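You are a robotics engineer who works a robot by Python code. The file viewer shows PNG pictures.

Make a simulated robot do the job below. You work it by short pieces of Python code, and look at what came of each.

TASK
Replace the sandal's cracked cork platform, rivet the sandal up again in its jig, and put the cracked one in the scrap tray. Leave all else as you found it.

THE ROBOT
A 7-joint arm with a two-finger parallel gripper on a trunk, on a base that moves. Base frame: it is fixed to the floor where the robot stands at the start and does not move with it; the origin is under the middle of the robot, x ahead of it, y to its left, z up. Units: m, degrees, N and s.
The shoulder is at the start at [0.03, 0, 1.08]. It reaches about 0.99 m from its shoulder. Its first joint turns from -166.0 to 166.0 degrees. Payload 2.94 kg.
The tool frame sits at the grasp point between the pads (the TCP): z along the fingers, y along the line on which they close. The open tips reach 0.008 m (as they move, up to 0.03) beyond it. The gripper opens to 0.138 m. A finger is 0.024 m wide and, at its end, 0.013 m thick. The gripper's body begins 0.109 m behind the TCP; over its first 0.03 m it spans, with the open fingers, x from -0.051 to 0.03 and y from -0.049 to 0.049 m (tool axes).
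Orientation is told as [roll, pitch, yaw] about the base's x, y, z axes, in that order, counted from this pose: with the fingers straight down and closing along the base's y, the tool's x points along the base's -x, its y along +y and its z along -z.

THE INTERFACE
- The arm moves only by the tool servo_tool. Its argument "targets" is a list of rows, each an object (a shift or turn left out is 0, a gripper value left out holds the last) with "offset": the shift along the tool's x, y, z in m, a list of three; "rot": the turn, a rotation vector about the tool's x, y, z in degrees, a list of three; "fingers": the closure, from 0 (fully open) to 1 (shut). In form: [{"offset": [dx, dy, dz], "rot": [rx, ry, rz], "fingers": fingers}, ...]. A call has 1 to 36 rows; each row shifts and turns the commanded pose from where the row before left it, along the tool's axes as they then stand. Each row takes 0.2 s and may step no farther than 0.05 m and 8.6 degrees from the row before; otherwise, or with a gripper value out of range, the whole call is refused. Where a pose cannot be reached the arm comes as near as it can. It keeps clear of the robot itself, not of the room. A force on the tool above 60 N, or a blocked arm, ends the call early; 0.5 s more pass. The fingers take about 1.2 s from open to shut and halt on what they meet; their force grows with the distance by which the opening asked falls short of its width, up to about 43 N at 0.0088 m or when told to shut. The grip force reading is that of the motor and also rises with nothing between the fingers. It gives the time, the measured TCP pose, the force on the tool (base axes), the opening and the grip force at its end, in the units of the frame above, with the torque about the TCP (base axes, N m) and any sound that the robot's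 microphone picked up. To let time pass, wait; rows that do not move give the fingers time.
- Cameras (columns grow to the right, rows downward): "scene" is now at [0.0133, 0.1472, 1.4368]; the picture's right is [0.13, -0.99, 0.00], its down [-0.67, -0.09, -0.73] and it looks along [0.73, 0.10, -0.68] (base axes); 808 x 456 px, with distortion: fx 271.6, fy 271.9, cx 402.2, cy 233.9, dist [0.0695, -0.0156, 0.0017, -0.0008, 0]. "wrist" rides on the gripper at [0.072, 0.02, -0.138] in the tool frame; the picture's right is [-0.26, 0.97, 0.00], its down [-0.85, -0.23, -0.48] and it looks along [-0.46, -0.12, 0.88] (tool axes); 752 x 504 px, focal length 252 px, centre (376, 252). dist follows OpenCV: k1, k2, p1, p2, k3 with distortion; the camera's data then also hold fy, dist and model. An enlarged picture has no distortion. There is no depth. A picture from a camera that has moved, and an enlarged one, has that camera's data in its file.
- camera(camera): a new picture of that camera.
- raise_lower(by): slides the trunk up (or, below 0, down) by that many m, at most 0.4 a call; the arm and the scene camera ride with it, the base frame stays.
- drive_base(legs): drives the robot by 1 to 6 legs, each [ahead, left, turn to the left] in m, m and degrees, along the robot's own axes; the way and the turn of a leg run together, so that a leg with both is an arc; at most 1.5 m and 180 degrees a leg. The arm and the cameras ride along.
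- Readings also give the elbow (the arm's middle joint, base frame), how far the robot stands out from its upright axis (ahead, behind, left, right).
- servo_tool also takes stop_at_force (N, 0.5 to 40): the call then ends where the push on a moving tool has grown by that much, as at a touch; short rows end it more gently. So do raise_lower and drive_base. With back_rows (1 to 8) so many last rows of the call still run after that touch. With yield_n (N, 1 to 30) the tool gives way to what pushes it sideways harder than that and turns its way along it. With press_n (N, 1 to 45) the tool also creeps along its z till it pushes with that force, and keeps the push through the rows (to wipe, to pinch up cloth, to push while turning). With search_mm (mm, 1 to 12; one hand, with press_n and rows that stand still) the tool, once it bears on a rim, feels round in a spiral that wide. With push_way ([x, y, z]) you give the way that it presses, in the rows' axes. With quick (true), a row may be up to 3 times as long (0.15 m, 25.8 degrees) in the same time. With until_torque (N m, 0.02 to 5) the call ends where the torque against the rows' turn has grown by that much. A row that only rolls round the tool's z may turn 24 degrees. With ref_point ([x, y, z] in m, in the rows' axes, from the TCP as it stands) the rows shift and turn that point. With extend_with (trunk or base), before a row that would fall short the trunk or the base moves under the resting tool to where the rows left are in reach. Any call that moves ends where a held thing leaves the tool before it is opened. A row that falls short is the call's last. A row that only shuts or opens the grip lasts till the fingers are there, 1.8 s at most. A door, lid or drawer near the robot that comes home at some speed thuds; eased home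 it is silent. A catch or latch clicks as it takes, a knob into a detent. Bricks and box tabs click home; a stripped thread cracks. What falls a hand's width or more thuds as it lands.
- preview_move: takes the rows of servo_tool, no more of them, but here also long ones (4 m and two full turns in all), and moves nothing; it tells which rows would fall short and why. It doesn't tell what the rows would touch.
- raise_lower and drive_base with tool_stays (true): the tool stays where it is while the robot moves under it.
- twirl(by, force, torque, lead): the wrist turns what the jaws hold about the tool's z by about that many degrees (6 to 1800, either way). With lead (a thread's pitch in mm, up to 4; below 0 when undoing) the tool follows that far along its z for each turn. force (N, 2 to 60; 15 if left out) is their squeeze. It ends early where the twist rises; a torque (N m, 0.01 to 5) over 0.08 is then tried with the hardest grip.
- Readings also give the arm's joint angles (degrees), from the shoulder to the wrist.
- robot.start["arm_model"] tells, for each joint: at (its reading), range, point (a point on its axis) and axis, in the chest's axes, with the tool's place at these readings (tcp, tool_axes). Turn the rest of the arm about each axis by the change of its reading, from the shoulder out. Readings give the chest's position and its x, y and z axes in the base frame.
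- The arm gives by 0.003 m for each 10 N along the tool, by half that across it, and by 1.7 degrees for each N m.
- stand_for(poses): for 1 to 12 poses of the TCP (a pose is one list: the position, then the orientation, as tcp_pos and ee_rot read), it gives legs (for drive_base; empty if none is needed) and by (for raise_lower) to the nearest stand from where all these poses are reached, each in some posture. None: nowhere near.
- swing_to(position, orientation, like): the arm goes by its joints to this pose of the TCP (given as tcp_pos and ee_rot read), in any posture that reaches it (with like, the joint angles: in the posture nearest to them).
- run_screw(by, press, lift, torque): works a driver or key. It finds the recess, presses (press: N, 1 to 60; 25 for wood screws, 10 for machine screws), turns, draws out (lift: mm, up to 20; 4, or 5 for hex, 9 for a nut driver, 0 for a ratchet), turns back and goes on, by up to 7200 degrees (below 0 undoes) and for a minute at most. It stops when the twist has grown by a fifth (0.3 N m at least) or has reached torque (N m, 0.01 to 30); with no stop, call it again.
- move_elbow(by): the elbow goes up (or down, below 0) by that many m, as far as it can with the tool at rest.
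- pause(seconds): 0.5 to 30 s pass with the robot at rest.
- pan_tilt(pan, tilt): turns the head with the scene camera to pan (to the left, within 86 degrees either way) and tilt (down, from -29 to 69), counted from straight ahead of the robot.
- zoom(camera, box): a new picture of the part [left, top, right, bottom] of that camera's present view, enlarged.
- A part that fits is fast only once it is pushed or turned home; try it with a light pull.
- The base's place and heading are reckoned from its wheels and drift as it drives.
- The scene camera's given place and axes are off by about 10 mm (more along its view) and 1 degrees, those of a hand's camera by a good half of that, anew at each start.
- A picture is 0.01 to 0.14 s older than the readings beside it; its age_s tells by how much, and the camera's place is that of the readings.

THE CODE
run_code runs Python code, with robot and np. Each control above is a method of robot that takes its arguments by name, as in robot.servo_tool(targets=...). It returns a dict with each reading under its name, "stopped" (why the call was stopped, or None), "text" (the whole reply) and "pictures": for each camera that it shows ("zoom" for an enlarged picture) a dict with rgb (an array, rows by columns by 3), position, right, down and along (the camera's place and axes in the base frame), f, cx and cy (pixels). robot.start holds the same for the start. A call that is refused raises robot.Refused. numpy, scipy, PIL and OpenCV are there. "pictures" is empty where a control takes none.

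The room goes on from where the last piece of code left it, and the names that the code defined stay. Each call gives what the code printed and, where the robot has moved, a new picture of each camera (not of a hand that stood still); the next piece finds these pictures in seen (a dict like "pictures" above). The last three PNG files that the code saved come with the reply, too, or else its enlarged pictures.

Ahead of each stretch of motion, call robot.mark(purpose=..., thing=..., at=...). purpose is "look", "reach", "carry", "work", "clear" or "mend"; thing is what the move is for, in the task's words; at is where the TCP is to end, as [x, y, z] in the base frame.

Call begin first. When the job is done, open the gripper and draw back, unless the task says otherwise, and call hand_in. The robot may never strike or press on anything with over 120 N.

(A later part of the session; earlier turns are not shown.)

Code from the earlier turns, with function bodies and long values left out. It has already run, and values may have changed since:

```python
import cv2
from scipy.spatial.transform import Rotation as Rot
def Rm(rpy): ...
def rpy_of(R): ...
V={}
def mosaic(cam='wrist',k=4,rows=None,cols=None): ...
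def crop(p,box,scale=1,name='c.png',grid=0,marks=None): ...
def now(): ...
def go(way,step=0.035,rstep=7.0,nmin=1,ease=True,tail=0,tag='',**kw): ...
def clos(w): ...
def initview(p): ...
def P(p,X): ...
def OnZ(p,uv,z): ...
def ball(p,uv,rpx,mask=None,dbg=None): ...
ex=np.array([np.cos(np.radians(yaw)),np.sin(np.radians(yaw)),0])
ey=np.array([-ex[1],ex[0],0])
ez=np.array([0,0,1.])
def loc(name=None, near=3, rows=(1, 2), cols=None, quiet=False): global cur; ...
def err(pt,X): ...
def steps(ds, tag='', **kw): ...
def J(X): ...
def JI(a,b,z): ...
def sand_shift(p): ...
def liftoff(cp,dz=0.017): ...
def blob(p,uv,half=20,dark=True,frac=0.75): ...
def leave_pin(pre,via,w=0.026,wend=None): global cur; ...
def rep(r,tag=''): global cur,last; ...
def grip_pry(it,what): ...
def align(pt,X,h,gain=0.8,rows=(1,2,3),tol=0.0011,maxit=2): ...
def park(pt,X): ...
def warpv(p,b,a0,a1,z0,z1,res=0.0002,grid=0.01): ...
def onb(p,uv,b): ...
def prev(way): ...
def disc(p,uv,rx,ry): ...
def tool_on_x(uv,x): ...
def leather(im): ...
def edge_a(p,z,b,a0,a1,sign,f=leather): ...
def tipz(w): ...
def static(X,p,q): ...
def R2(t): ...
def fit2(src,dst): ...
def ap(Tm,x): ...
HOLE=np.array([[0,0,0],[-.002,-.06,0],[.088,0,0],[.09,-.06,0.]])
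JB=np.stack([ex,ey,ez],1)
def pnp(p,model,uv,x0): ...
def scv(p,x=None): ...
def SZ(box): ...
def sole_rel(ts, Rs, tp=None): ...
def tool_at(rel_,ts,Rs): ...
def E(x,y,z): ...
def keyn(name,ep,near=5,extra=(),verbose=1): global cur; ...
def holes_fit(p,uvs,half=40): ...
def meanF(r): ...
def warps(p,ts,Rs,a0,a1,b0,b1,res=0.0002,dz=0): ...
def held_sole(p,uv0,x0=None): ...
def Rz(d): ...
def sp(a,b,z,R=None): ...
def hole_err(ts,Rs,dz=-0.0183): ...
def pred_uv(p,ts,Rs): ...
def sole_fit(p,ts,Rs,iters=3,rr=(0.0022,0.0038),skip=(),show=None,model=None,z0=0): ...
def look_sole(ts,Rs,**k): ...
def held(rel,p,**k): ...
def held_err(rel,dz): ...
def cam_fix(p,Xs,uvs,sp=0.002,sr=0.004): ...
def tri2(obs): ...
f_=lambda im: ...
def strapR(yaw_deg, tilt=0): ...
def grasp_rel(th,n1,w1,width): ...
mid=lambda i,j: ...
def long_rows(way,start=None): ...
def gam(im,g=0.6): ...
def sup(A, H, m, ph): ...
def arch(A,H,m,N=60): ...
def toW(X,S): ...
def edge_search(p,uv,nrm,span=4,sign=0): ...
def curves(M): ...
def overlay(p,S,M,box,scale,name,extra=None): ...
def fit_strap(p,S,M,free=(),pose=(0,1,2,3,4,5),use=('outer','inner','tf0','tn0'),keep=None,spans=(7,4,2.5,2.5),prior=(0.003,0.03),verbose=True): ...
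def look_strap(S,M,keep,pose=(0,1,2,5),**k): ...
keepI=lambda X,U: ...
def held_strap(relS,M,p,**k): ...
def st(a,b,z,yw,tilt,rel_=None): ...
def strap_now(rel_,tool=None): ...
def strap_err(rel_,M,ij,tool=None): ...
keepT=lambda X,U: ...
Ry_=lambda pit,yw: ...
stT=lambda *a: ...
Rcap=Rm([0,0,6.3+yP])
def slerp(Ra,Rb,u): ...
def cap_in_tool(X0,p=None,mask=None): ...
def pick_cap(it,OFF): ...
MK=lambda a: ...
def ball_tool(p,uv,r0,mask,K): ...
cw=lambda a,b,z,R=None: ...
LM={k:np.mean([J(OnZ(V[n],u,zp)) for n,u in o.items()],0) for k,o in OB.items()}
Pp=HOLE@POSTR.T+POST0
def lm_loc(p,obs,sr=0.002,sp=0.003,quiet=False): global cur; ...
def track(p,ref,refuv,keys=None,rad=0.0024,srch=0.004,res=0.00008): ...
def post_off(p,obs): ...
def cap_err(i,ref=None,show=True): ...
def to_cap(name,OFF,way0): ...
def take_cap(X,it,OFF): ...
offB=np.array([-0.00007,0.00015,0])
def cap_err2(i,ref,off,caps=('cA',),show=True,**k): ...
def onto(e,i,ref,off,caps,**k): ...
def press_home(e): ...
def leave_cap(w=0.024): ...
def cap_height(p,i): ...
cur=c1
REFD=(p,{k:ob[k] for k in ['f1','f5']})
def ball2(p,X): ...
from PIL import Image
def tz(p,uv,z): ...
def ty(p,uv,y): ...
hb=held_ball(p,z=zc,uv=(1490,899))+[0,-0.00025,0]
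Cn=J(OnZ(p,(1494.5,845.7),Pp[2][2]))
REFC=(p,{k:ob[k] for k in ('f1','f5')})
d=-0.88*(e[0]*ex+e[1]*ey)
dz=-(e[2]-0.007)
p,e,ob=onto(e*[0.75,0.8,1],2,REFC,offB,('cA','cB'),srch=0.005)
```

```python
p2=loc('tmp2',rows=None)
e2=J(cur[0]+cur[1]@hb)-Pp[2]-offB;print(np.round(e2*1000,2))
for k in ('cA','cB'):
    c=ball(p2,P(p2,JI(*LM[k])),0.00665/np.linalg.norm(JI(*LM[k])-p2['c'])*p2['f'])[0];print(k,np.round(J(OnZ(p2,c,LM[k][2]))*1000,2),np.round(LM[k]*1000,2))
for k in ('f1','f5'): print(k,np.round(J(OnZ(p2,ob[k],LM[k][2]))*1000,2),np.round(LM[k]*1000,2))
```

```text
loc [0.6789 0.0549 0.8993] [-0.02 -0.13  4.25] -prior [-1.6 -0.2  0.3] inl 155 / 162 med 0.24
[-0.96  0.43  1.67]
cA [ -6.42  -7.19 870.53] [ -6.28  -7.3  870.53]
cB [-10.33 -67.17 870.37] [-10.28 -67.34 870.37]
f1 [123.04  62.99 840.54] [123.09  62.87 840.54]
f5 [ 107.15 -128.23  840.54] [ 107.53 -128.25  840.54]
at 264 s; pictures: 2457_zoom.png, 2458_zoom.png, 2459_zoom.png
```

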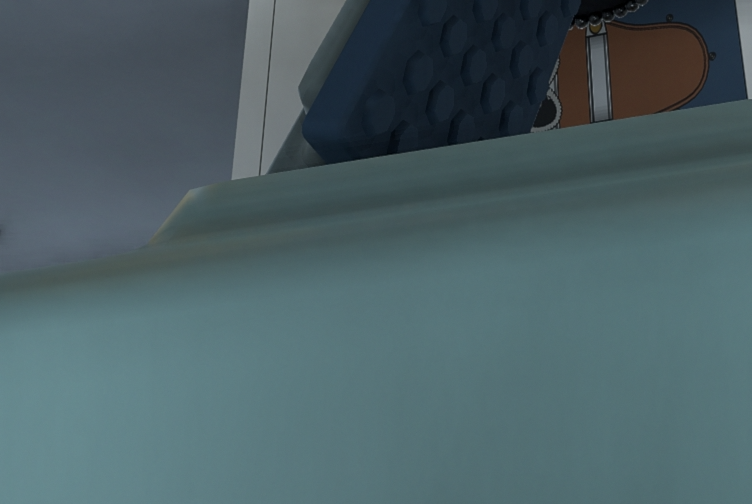

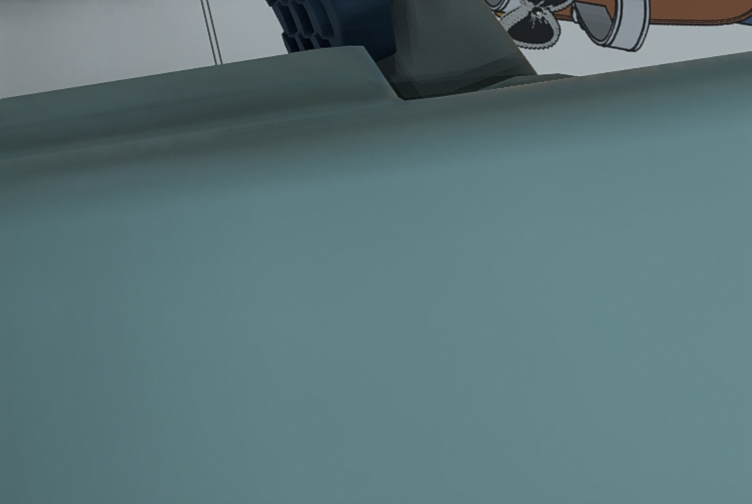

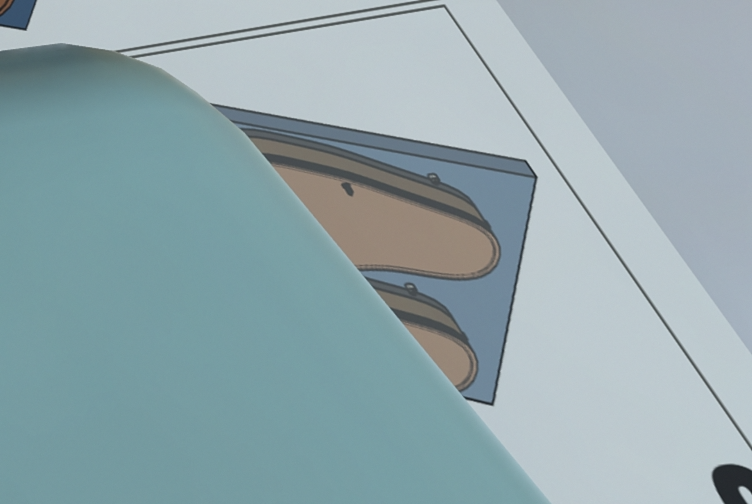

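```python
ok=press_home(np.array([-0.0012,0.0005,0.002]));print(ok)
p2=loc('tmp2',rows=None)
e2=J(cur[0]+cur[1]@hb)-Pp[2]-offB;print(np.round(e2*1000,2))
crop(p2,[1250,700,1750,1150],2,'a.png',50)
```

```text
press t 265.2 pos [0.6795 0.0542 0.8956] rpy [-0.02  0.02  4.28] F [-2.1, -0.9, 19.3] M [-0.02, 0.21, -0.03] w 0.0127 g 34.7 q [-4.8, 22.5, 2.9, 114.4, -1.5, 43.2, 10.4] stop  ['mean force: [-0.85, -0.51, 15.35]', 'heard: snap', 'stops so far: 1, the hardest at 68 N']
True
loc [0.6797 0.0548 0.8957] [ 0.05 -0.07  4.23] -prior [-1.3  0.1  0.1] inl 150 / 157 med 0.3
[-0.22  0.24 -1.89]
at 265 s; pictures: scene, wrist, a.png
```

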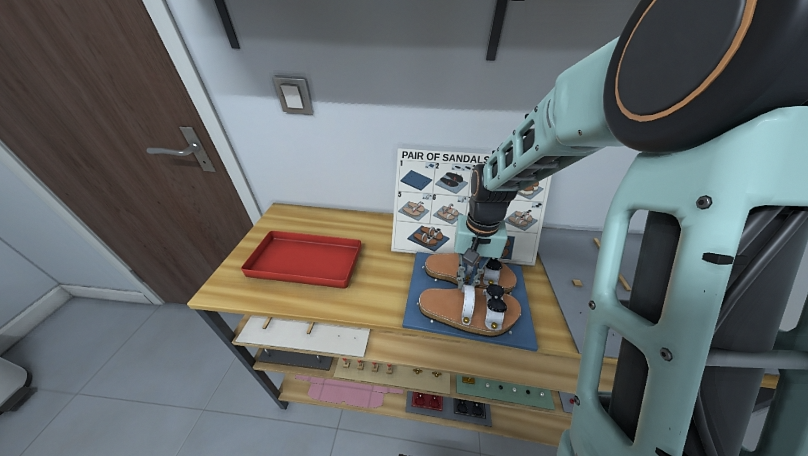

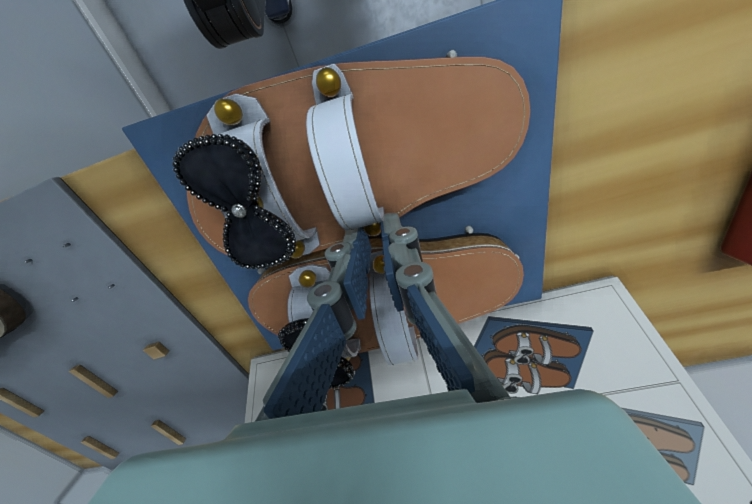

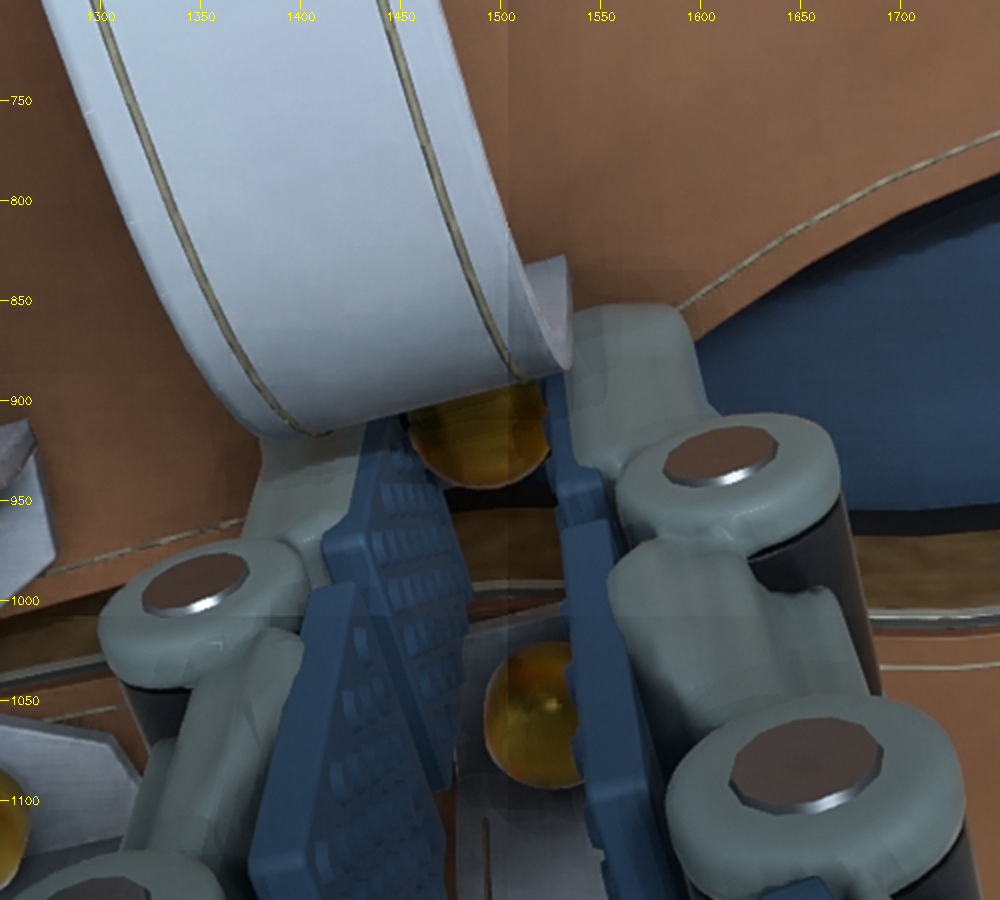

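```python
r=leave_cap(0.021)
j=J(cur[0]);print(np.round(j*1000,1))
if r['grip_width']>0.019 and np.linalg.norm(r['wrist_force'])<6:
    r=go([(JI(j[0]+0.001,j[1],0.903),Rcap,None),(JI(j[0]+0.003,j[1],0.915),Rcap,None),(JI(j[0]+0.005,j[1],0.96),Rcap,None)],step=0.022,tag='up')
p=loc('W37',rows=None)
crop(p,[900,150,2100,1150],1.3,'a.png',100)
for i in range(4):
    try: cap_height(p,i)
    except Exception as e_: print(i,e_)
```

```text
release t 266.1 pos [0.6794 0.0543 0.8955] rpy [-0.04  0.07  4.28] F [-0.4, 0.1, 5.8] M [-0.03, 0.05, -0.01] w 0.021 g 0.1 q [-4.8, 22.3, 2.9, 114.6, -1.5, 43.2, 10.4] stop  ['stops so far: 1, the hardest at 68 N']
[ 87.5 -10.5 895.5]
up t 267.4 pos [0.6846 0.0534 0.9602] rpy [-0.09 -0.08  4.34] F [-0.7, -0.5, 0.0] M [0.04, 0.05, -0.01] w 0.021 g 0.0 q [-4.3, 16.6, 3.0, 110.3, -1.0, 53.1, 9.7] stop  ['stops so far: 1, the hardest at 68 N']
loc [0.6841 0.0537 0.96  ] [0.03 0.02 4.23] -prior [-0.9  0.2 -0. ] inl 142 / 160 med 0.38
cap on post axis [ -6.28  -7.05 871.82] [ -6.28  -7.43 871.69]
cap on post axis [-10.28 -67.28 869.37] [-10.28 -67.33 871.69]
cap on post axis [ 81.79 -10.12 871.04] [ 81.79 -10.12 871.69]
cap on post axis [ 81.67 -70.12 871.23] [ 81.67 -70.4  871.69]
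at 267 s; pictures: scene, wrist, a.png
```

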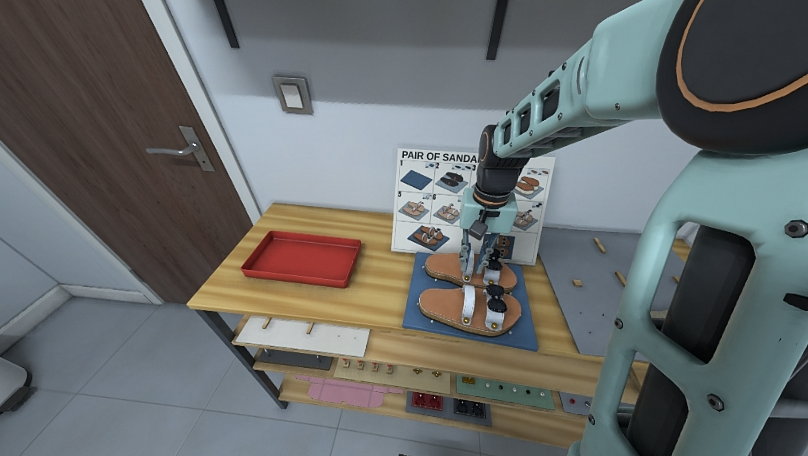

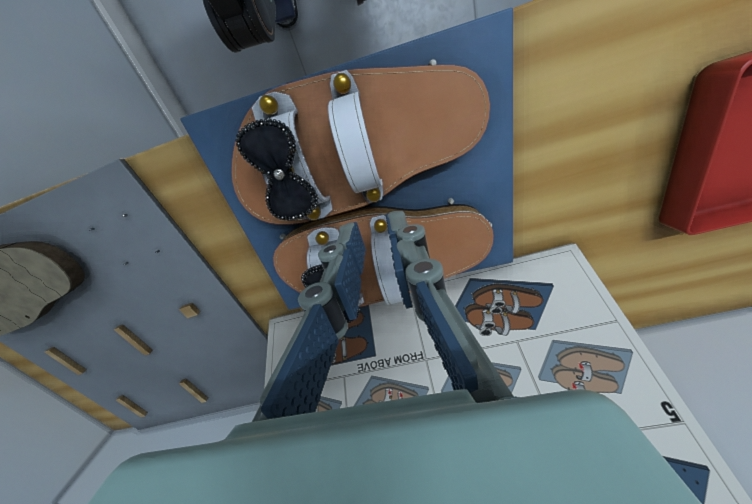

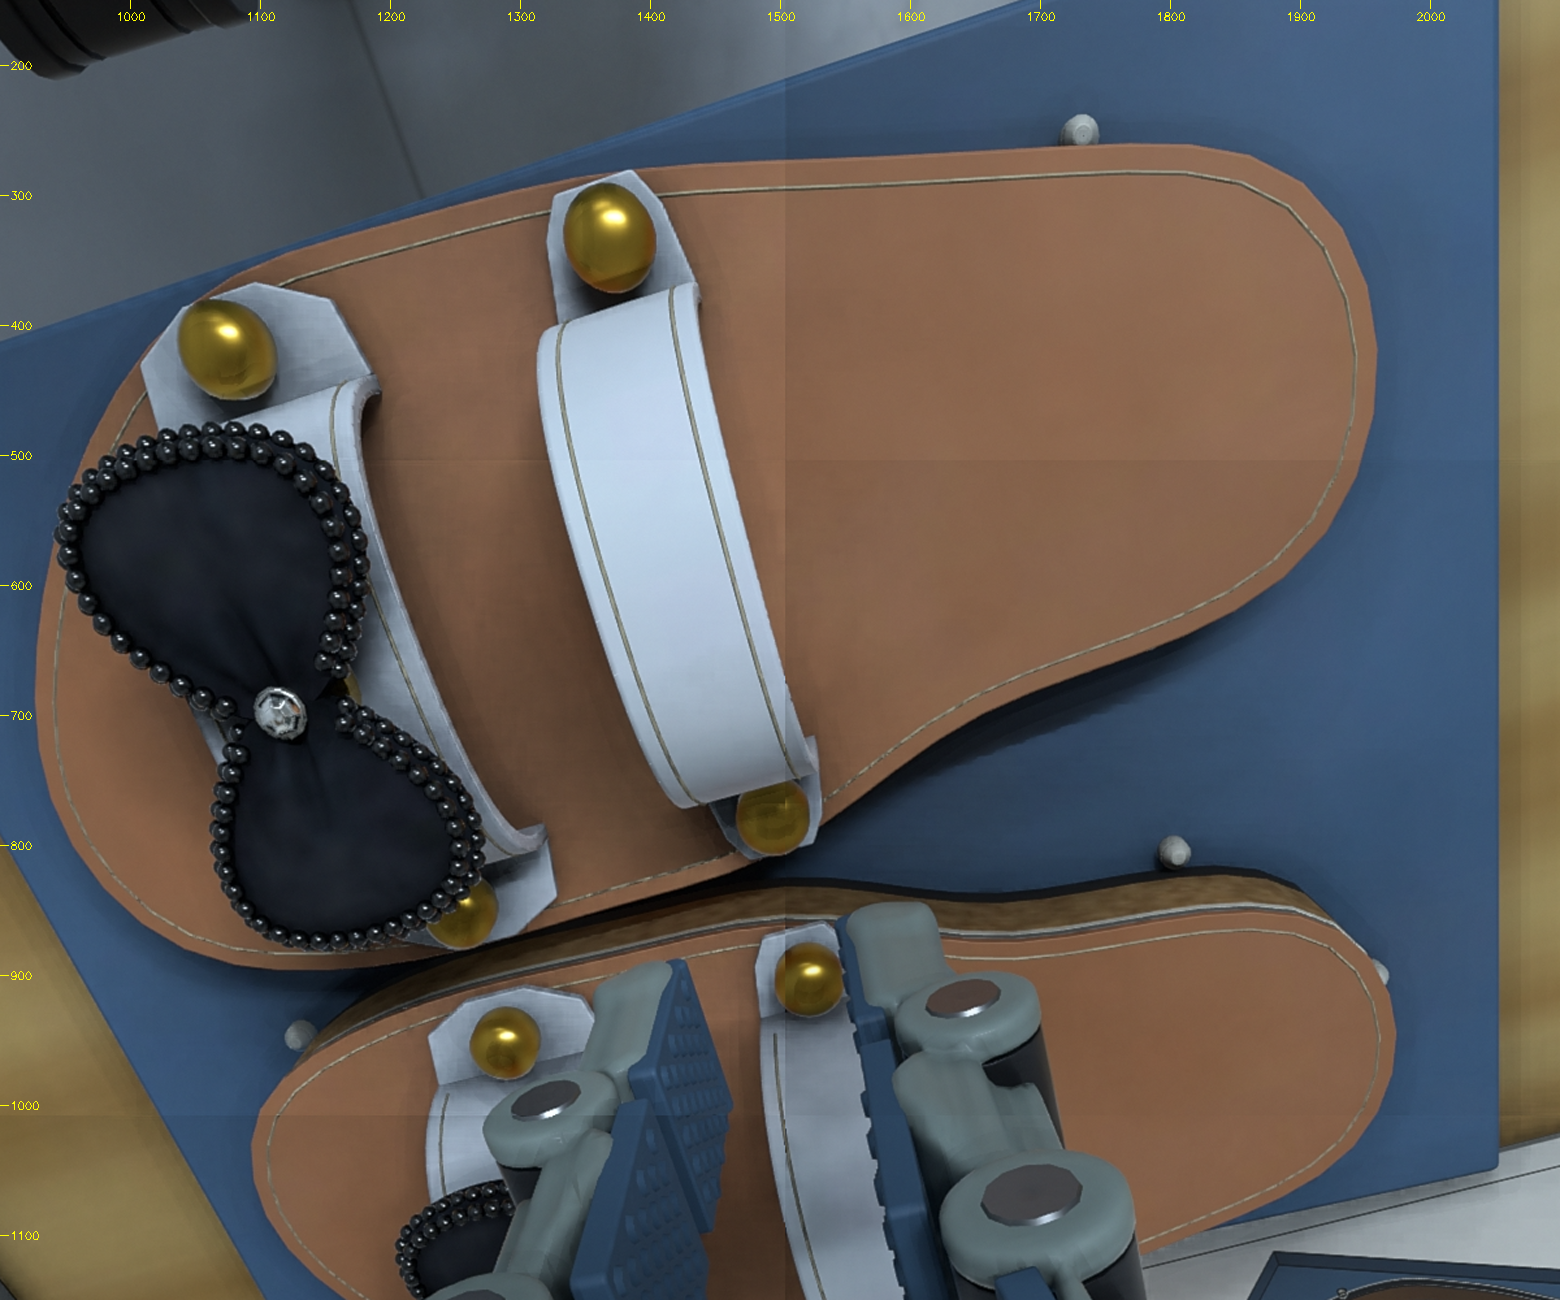

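```python
st=SZ([230,205,382,307]);crop(st,[0,0,st['rgb'].shape[1],st['rgb'].shape[0]],2,'a.png',50)
p=V['W37'];crop(p,[2550,150,3008,1000],1.5,'b.png',50)
print(st['rgb'].shape)
```

```text
(455, 808, 3)
at 267 s; pictures: a.png, b.png
```

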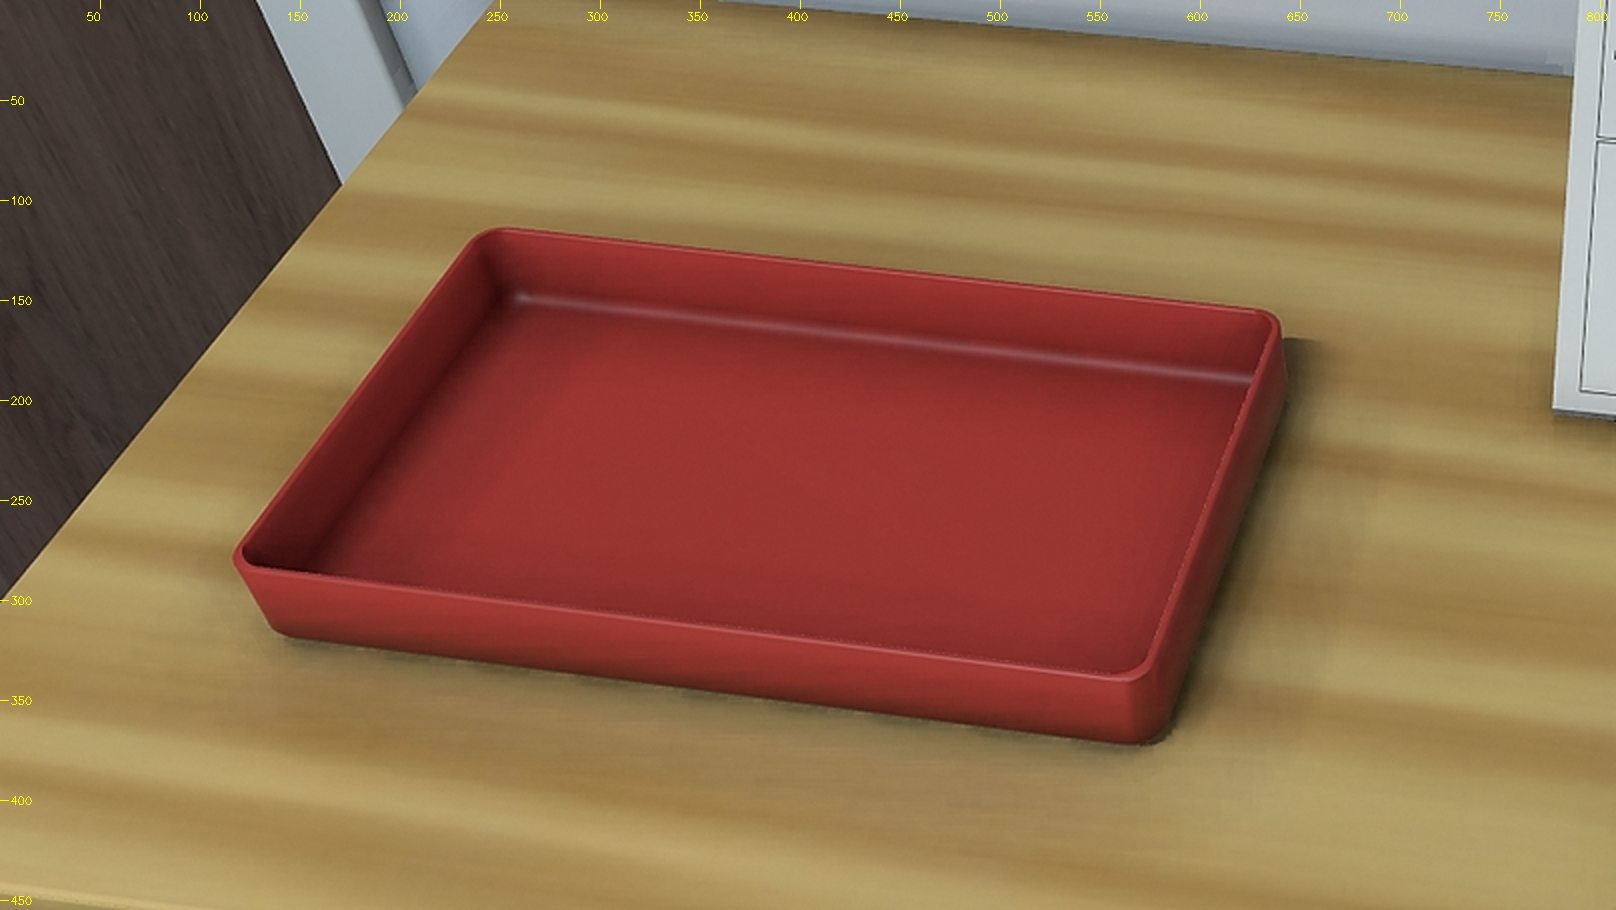

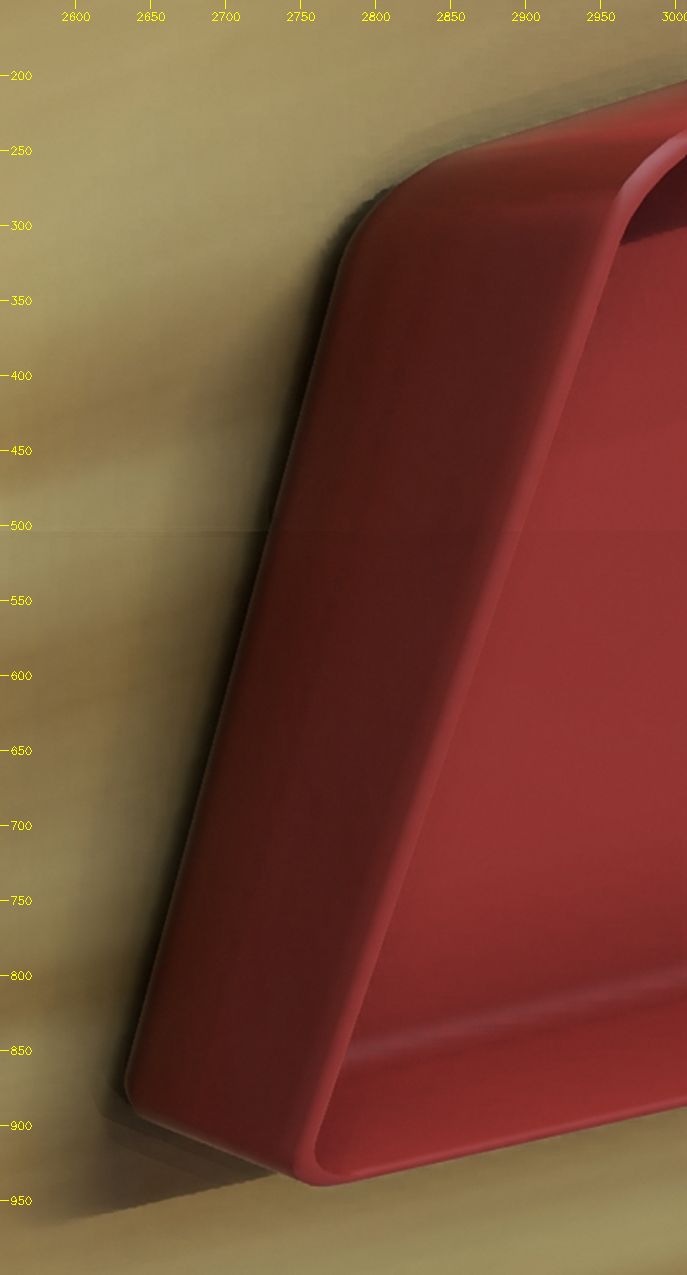

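```python
zt=0.8238
print('wrist base', [np.round(J(OnZ(p,uv,zt))*1000,1).tolist() for uv in [(2780,320),(2633,865),(2870,246),(3005,203)]])
for h in (0.025,0.03,0.035):
    print(h,'wrist rim',[np.round(J(OnZ(p,uv,zt+h))*1000,1).tolist()[:2] for uv in [(2955,300),(2748,915),(2790,938),(3005,887)]])
    print(h,'scene rim',[np.round(J(OnZ(st,uv,zt+h))*1000,1).tolist()[:2] for uv in [(135,286),(555,339),(577,328),(640,168),(625,154),(255,113),(235,120),(118,274)]])
print('scene base',[np.round(J(OnZ(st,uv,zt))*1000,1).tolist()[:2] for uv in [(150,320),(560,371),(588,358),(643,200)]])
print('scene floor',[np.round(J(OnZ(st,uv,zt+0.004))*1000,1).tolist()[:2] for uv in [(262,149),(620,189),(160,282)]])
```

```text
wrist base [[80.8, 294.2, 823.8], [216.9, 291.8, 823.8], [71.4, 309.1, 823.8], [71.4, 334.4, 823.8]]
0.025 wrist rim [[81.9, 301.6], [224.1, 299.1], [235.2, 312.0], [235.1, 362.0]]
0.025 scene rim [[79.9, 574.0], [76.5, 308.5], [86.2, 298.0], [223.2, 294.3], [235.0, 307.7], [239.0, 576.5], [230.2, 586.9], [87.4, 589.5]]
0.03 wrist rim [[80.6, 295.8], [220.0, 293.4], [230.9, 306.0], [230.8, 355.0]]
0.03 scene rim [[76.3, 569.8], [72.9, 306.7], [82.5, 296.3], [218.3, 292.5], [230.0, 305.9], [234.0, 572.3], [225.2, 582.6], [83.7, 585.2]]
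0.035 wrist rim [[79.4, 290.0], [215.8, 287.7], [226.5, 300.0], [226.4, 348.0]]
0.035 scene rim [[72.6, 565.7], [69.3, 304.8], [78.8, 294.5], [213.4, 290.8], [225.0, 304.0], [229.0, 568.2], [220.3, 578.3], [80.0, 580.9]]
scene base [[73.9, 570.7], [72.0, 307.8], [83.6, 293.9], [217.4, 293.2]]
scene floor [[224.9, 571.1], [221.7, 310.1], [100.5, 577.5]]
at 267 s; pictures: none, as the robot has not moved
```

```python
Rs_c=Rot.from_euler('z',3.4,degrees=True).as_matrix();ts_c=np.array([0.0212,-0.4976,0.8525])
relc=(np.array([0.0437,-0.025,0.0065]),Rm([0,0,90]))
tg,Rg=tool_at(relc,ts_c,Rs_c);print(np.round(J(tg)*1000,1),rpy_of(Rg))
Rt=Rm([0,0,96.3]);tt=JI(0.1513,0.417,0.852)
way=[(JI(0.085,-0.12,0.975),Rm([0,0,25]),None),(JI(0.07,-0.35,0.965),Rm([0,0,75]),None),(tg+0.045*ez,Rg,None),(tg,Rg,None),(tg+0.05*ez,Rg,None),(JI(0.07,-0.3,0.975),Rt,None),(JI(0.07,0.1,0.975),Rt,None),(tt+0.06*ez,Rt,None),(tt,Rt,None)]
r=robot.preview_move(targets=long_rows(way));print(r['text'])
```

```text
[  66.3 -520.   859. ] [ 0.   0.  99.7]
every row is in reach
at 267 s; pictures: scene, wrist
```

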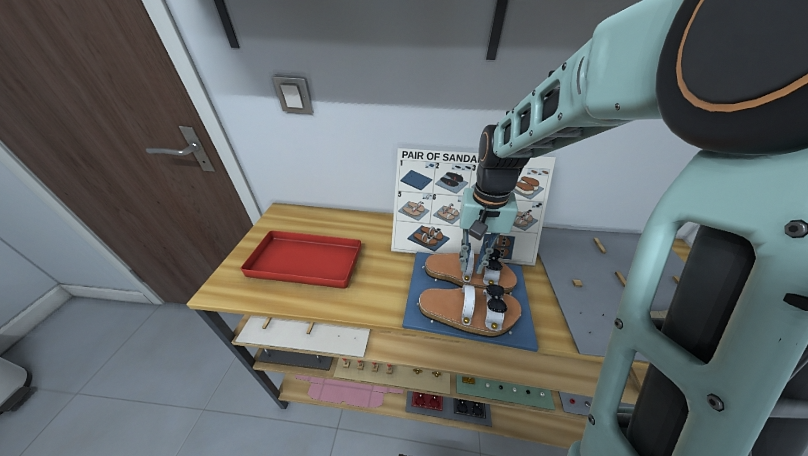

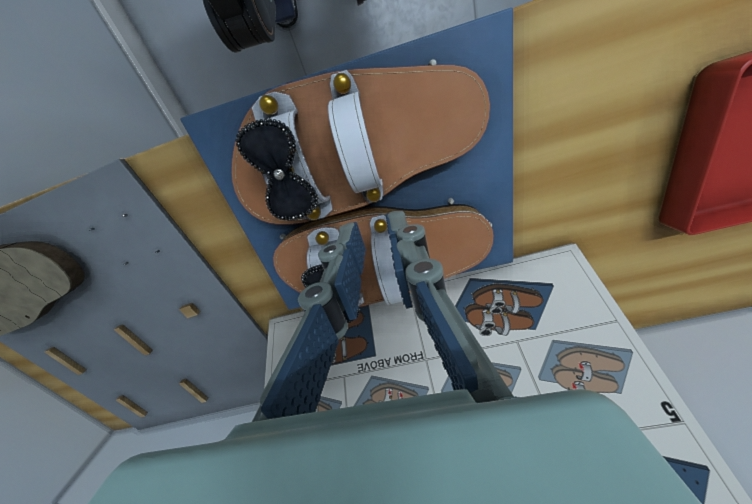

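```python
robot.mark(purpose='reach',thing='cracked cork platform',at=tg.tolist())
r=go([(JI(0.086,-0.17,0.965),Rm([0,0,35]),clos(0.06)),(JI(0.075,-0.36,0.95),Rm([0,0,76]),clos(0.128)),(JI(0.067,-0.50,0.915),Rg,None),(tg+0.032*ez,Rg,None)],step=0.038,rstep=7.5,tag='to platform')
p=loc('tmp',rows=None)
Image.fromarray(cv2.resize(p['rgb'],None,fx=0.5,fy=0.5,interpolation=cv2.INTER_AREA)).save('a.png')
ts2,Rs2,rel2=sole_fit(p,ts_c,Rs_c,iters=6,show='c.png')
```

```text
to platform t 271.2 pos [ 0.7185 -0.4524  0.8906] rpy [-5.000e-02 -2.000e-01  9.989e+01] F [-0.9, -0.4, -0.9] M [0.03, 0.02, 0.0] w 0.1279 g 0.1 q [52.4, 47.5, 8.3, 71.0, -6.8, 62.0, -137.4] stop  ['stops so far: 1, the hardest at 68 N']
Traceback (most recent call last):
  File "code207", line 3, in <module>
    p=loc('tmp',rows=None)
  File "code22", line 21, in loc
    for fs in (10,3,1): s=least_squares(f,x,loss='cauchy',f_scale=fs,x_scale=1e-3);x=s.x
                          ~~~~~~~~~~~~~^^^^^^^^^^^^^^^^^^^^^^^^^^^^^^^^^^^^^^^^^^^
  File "code22", line 19, in f
    return np.r_[((P(p,XX)-UU)/0.5).ravel(),(t-pt[0])/0.002,Rot.from_matrix(R@pt[1].T).as_rotvec()/0.003]
                   ~^^^^^^
  File "code15", line 11, in P
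    Xc=(np.array(X,float)-p['c'])@p['Rc'];return np.stack([p['cx']+p['f']*Xc[...,0]/Xc[...,2],p['cy']+p['f']*Xc[...,1]/Xc[...,2]],-1)
        ~~~~~~~~~~~~~~~~~^~~~~~~
ValueError: operands could not be broadcast together with shapes (0,) (3,)
at 271 s; pictures: scene, wrist, 2518_zoom.png, 2519_zoom.png, 2520_zoom.png
```

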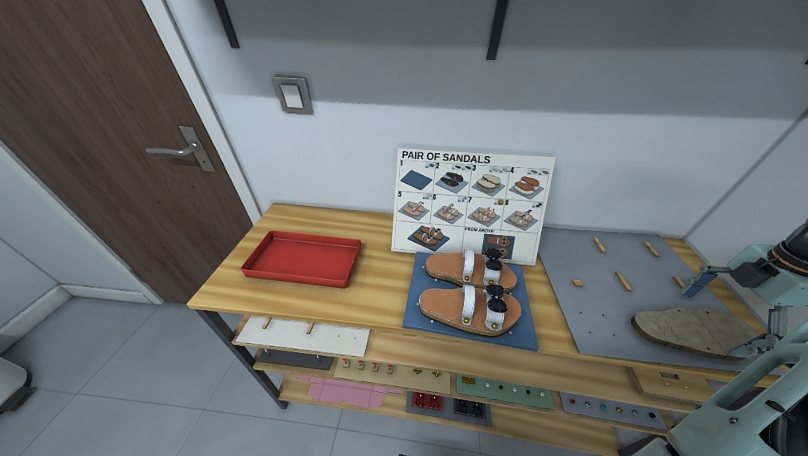

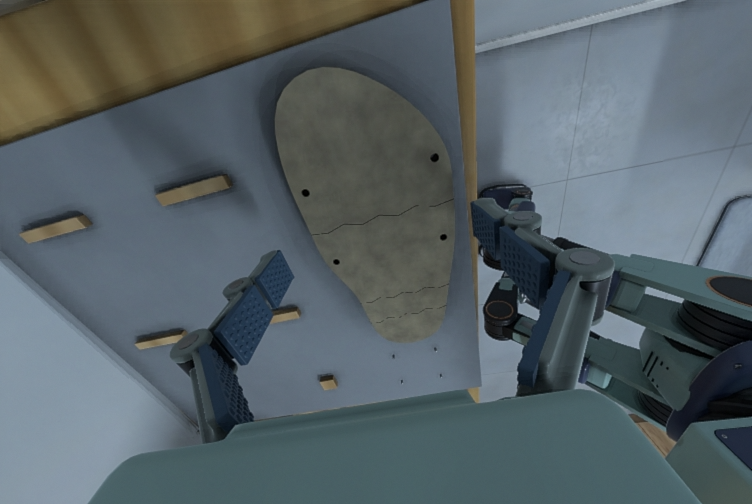

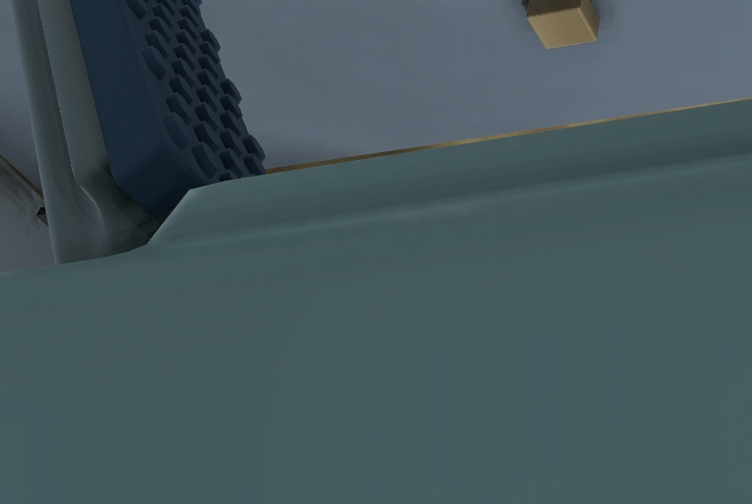

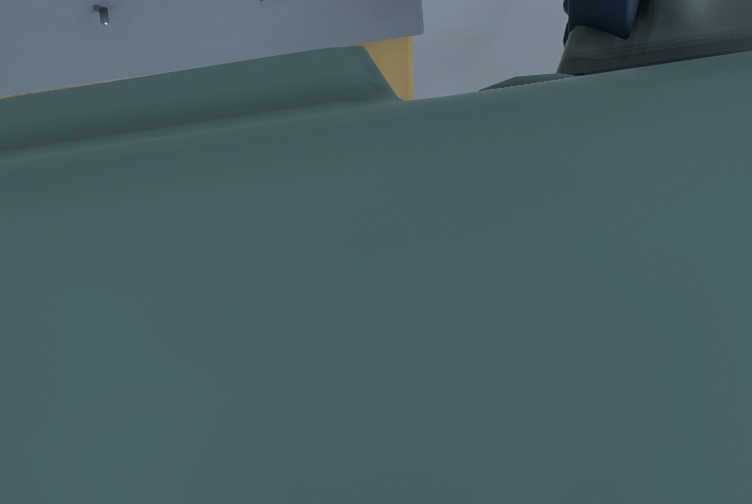

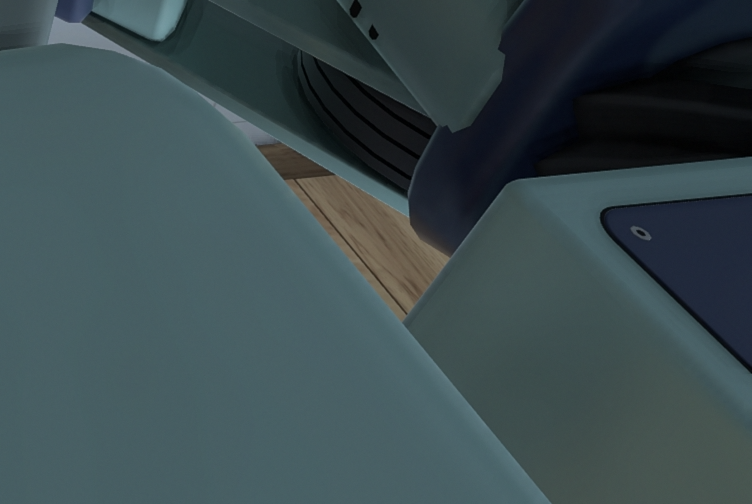

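```python
p=V['tmp'];initview(p)
UVh=np.array([(1774,948),(1738,630),(1344,1048),(1222,772)],float)
print(np.round([P(p,JI(*(Rs_c@h+ts_c))) for h in HOLE]))
Xh=np.array([J(OnZ(p,u,0.8525)) for u in UVh]);print(np.round(Xh*1000,1))
ts0=ts_c+(Xh-(HOLE@Rs_c.T+ts_c)).mean(0)
ts2,Rs2,rel2=sole_fit(p,ts0,Rs_c,iters=6,show='c.png')
```

```text
[[1775.  956.]
 [1740.  641.]
 [1347. 1055.]
 [1225.  781.]]
[[  21.3 -499.5  852.5]
 [  22.9 -559.4  852.5]
 [ 109.2 -494.2  852.5]
 [ 114.5 -553.8  852.5]]
sole [  21.2 -499.1  852.2] [0.04 0.01 3.34] r 2.86 med 0.034 | tool in sole [ 49.05 -21.7   37.66] [-4.000e-02 -1.100e-01  9.031e+01]
at 271 s; pictures: c.png
```

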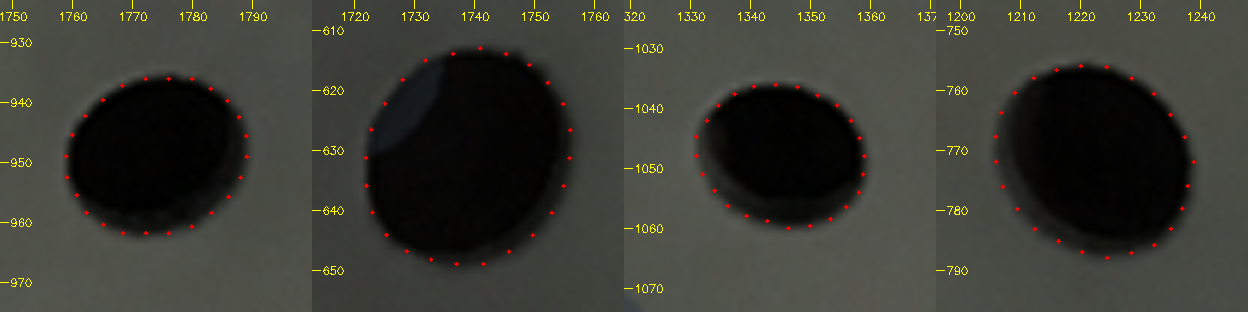

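```python
d=JB@Rs2@np.array([-0.0047,0,0]);dz=-(rel2[0][2]-0.0066)
rows=[{'offset':(cur[1].T@(d*a+dz*b*ez)).tolist(),'fingers':clos(w)} for a,b,w in [(0.5,0.15,0.128),(0.4,0.3,0.128),(0.1,0.3,0.124),(0,0.17,0.124),(0,0.08,0.124)]]
r=robot.servo_tool(targets=rows,stop_at_force=8);rep(r,'down')
p,ts2,Rs2,rel2=look_sole(ts2,Rs2)
```

```text
down t 272.9 pos [ 0.7129 -0.4559  0.8574] rpy [-8.000e-02 -2.100e-01  9.988e+01] F [-0.7, -0.2, -0.2] M [0.0, -0.01, 0.03] w 0.124 g 0.1 q [53.0, 49.5, 8.1, 72.9, -7.1, 58.1, -137.6] stop  ['stops so far: 1, the hardest at 68 N']
sole [  21.5 -498.7  852.3] [0.04 0.03 3.36] r 2.87 med 0.038 | tool in sole [ 42.75 -24.     5.89] [-7.000e-02 -1.100e-01  9.028e+01]
at 273 s; pictures: scene, wrist, 2527_zoom.png, 2528_zoom.png, 2529_zoom.png
```

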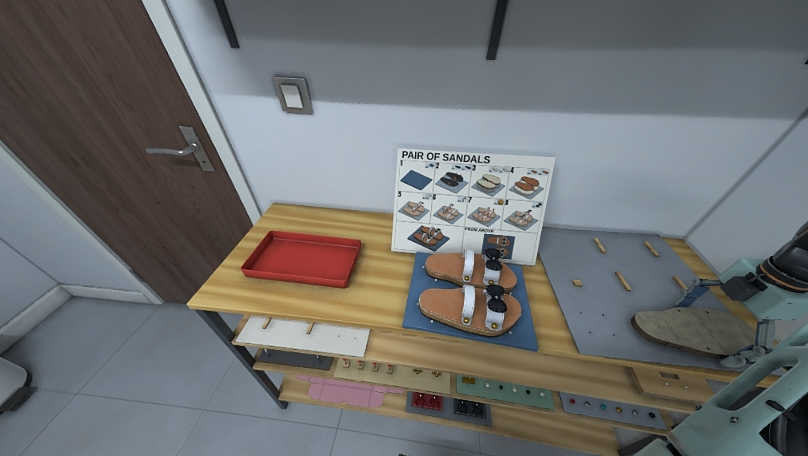

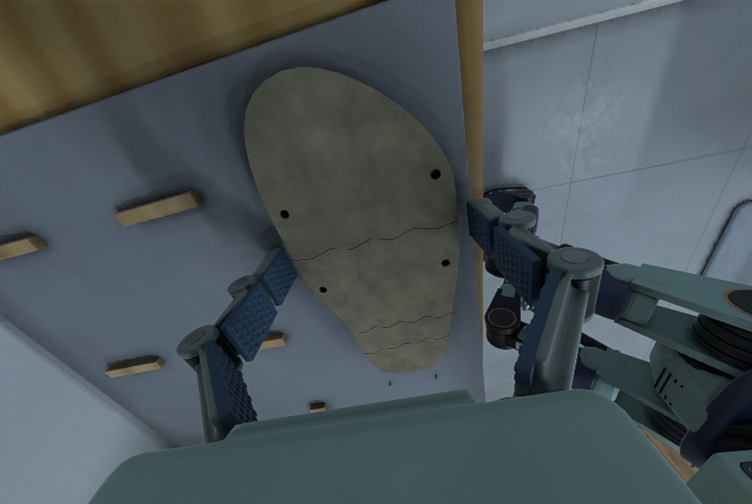

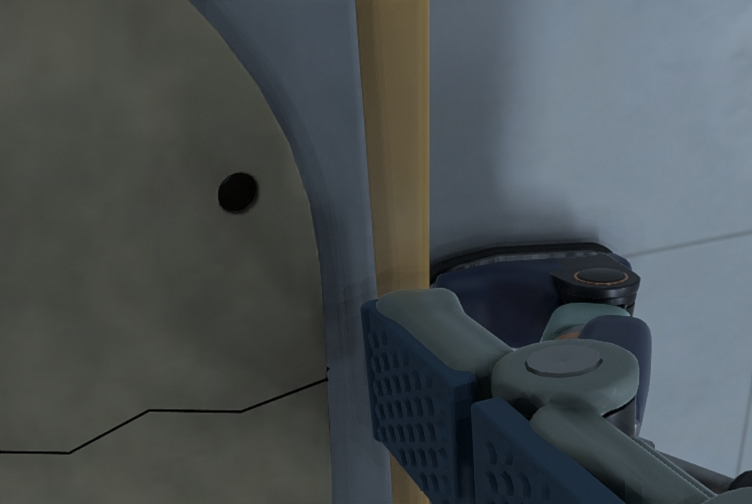

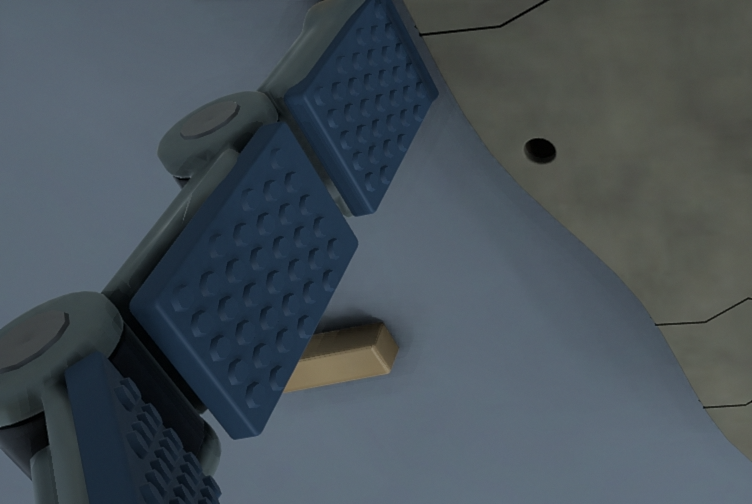

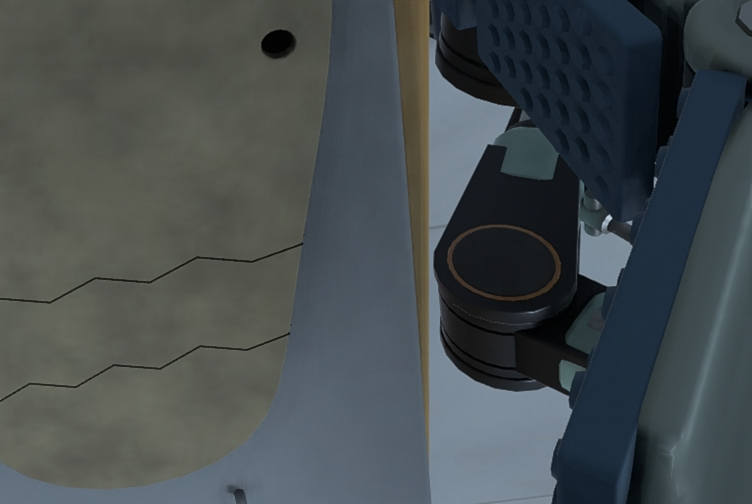

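```python
r=robot.servo_tool(targets=[{'offset':(cur[1].T@(0.0006*ex)).tolist(),'fingers':clos(0.101)},{'fingers':clos(0.101)}]);rep(r,'grip')
if 0.105<r['grip_width']<0.114 and r['grasp_force']>15:
    robot.mark(purpose='carry',thing='cracked cork platform',at=tt.tolist())
    r=steps([0.004*ez,0.010*ez,0.016*ez],tag='lift')
p=mosaic(rows=(0,1,2),cols=(1,2));initview(p);V['tmp']=p
ts3,Rs3,rel3=held(rel2,p)
```

```text
grip t 273.9 pos [ 0.713  -0.4559  0.8578] rpy [-0.18 -0.19 99.89] F [-0.5, 0.1, 0.2] M [-0.03, -0.05, 0.03] w 0.1104 g 34.8 q [53.1, 49.5, 8.1, 73.0, -7.1, 58.1, -137.7] stop  ['stops so far: 1, the hardest at 68 N']
lift t 275.0 pos [ 0.7132 -0.456   0.8882] rpy [-3.000e-02 -1.600e-01  9.993e+01] F [-0.8, 0.1, -0.3] M [0.03, -0.02, 0.01] w 0.1104 g 34.7 q [53.1, 47.3, 8.4, 71.8, -6.9, 61.5, -137.7] stop  ['stops so far: 1, the hardest at 68 N']
sole [  21.  -498.1  882.6] [0.01 0.61 3.04] r 2.86 med 0.035 | tool in sole [ 43.42 -24.24   6.05] [-0.63 -0.11 90.63]
at 275 s; pictures: scene, wrist, 2538_zoom.png, 2539_zoom.png, 2540_zoom.png
```

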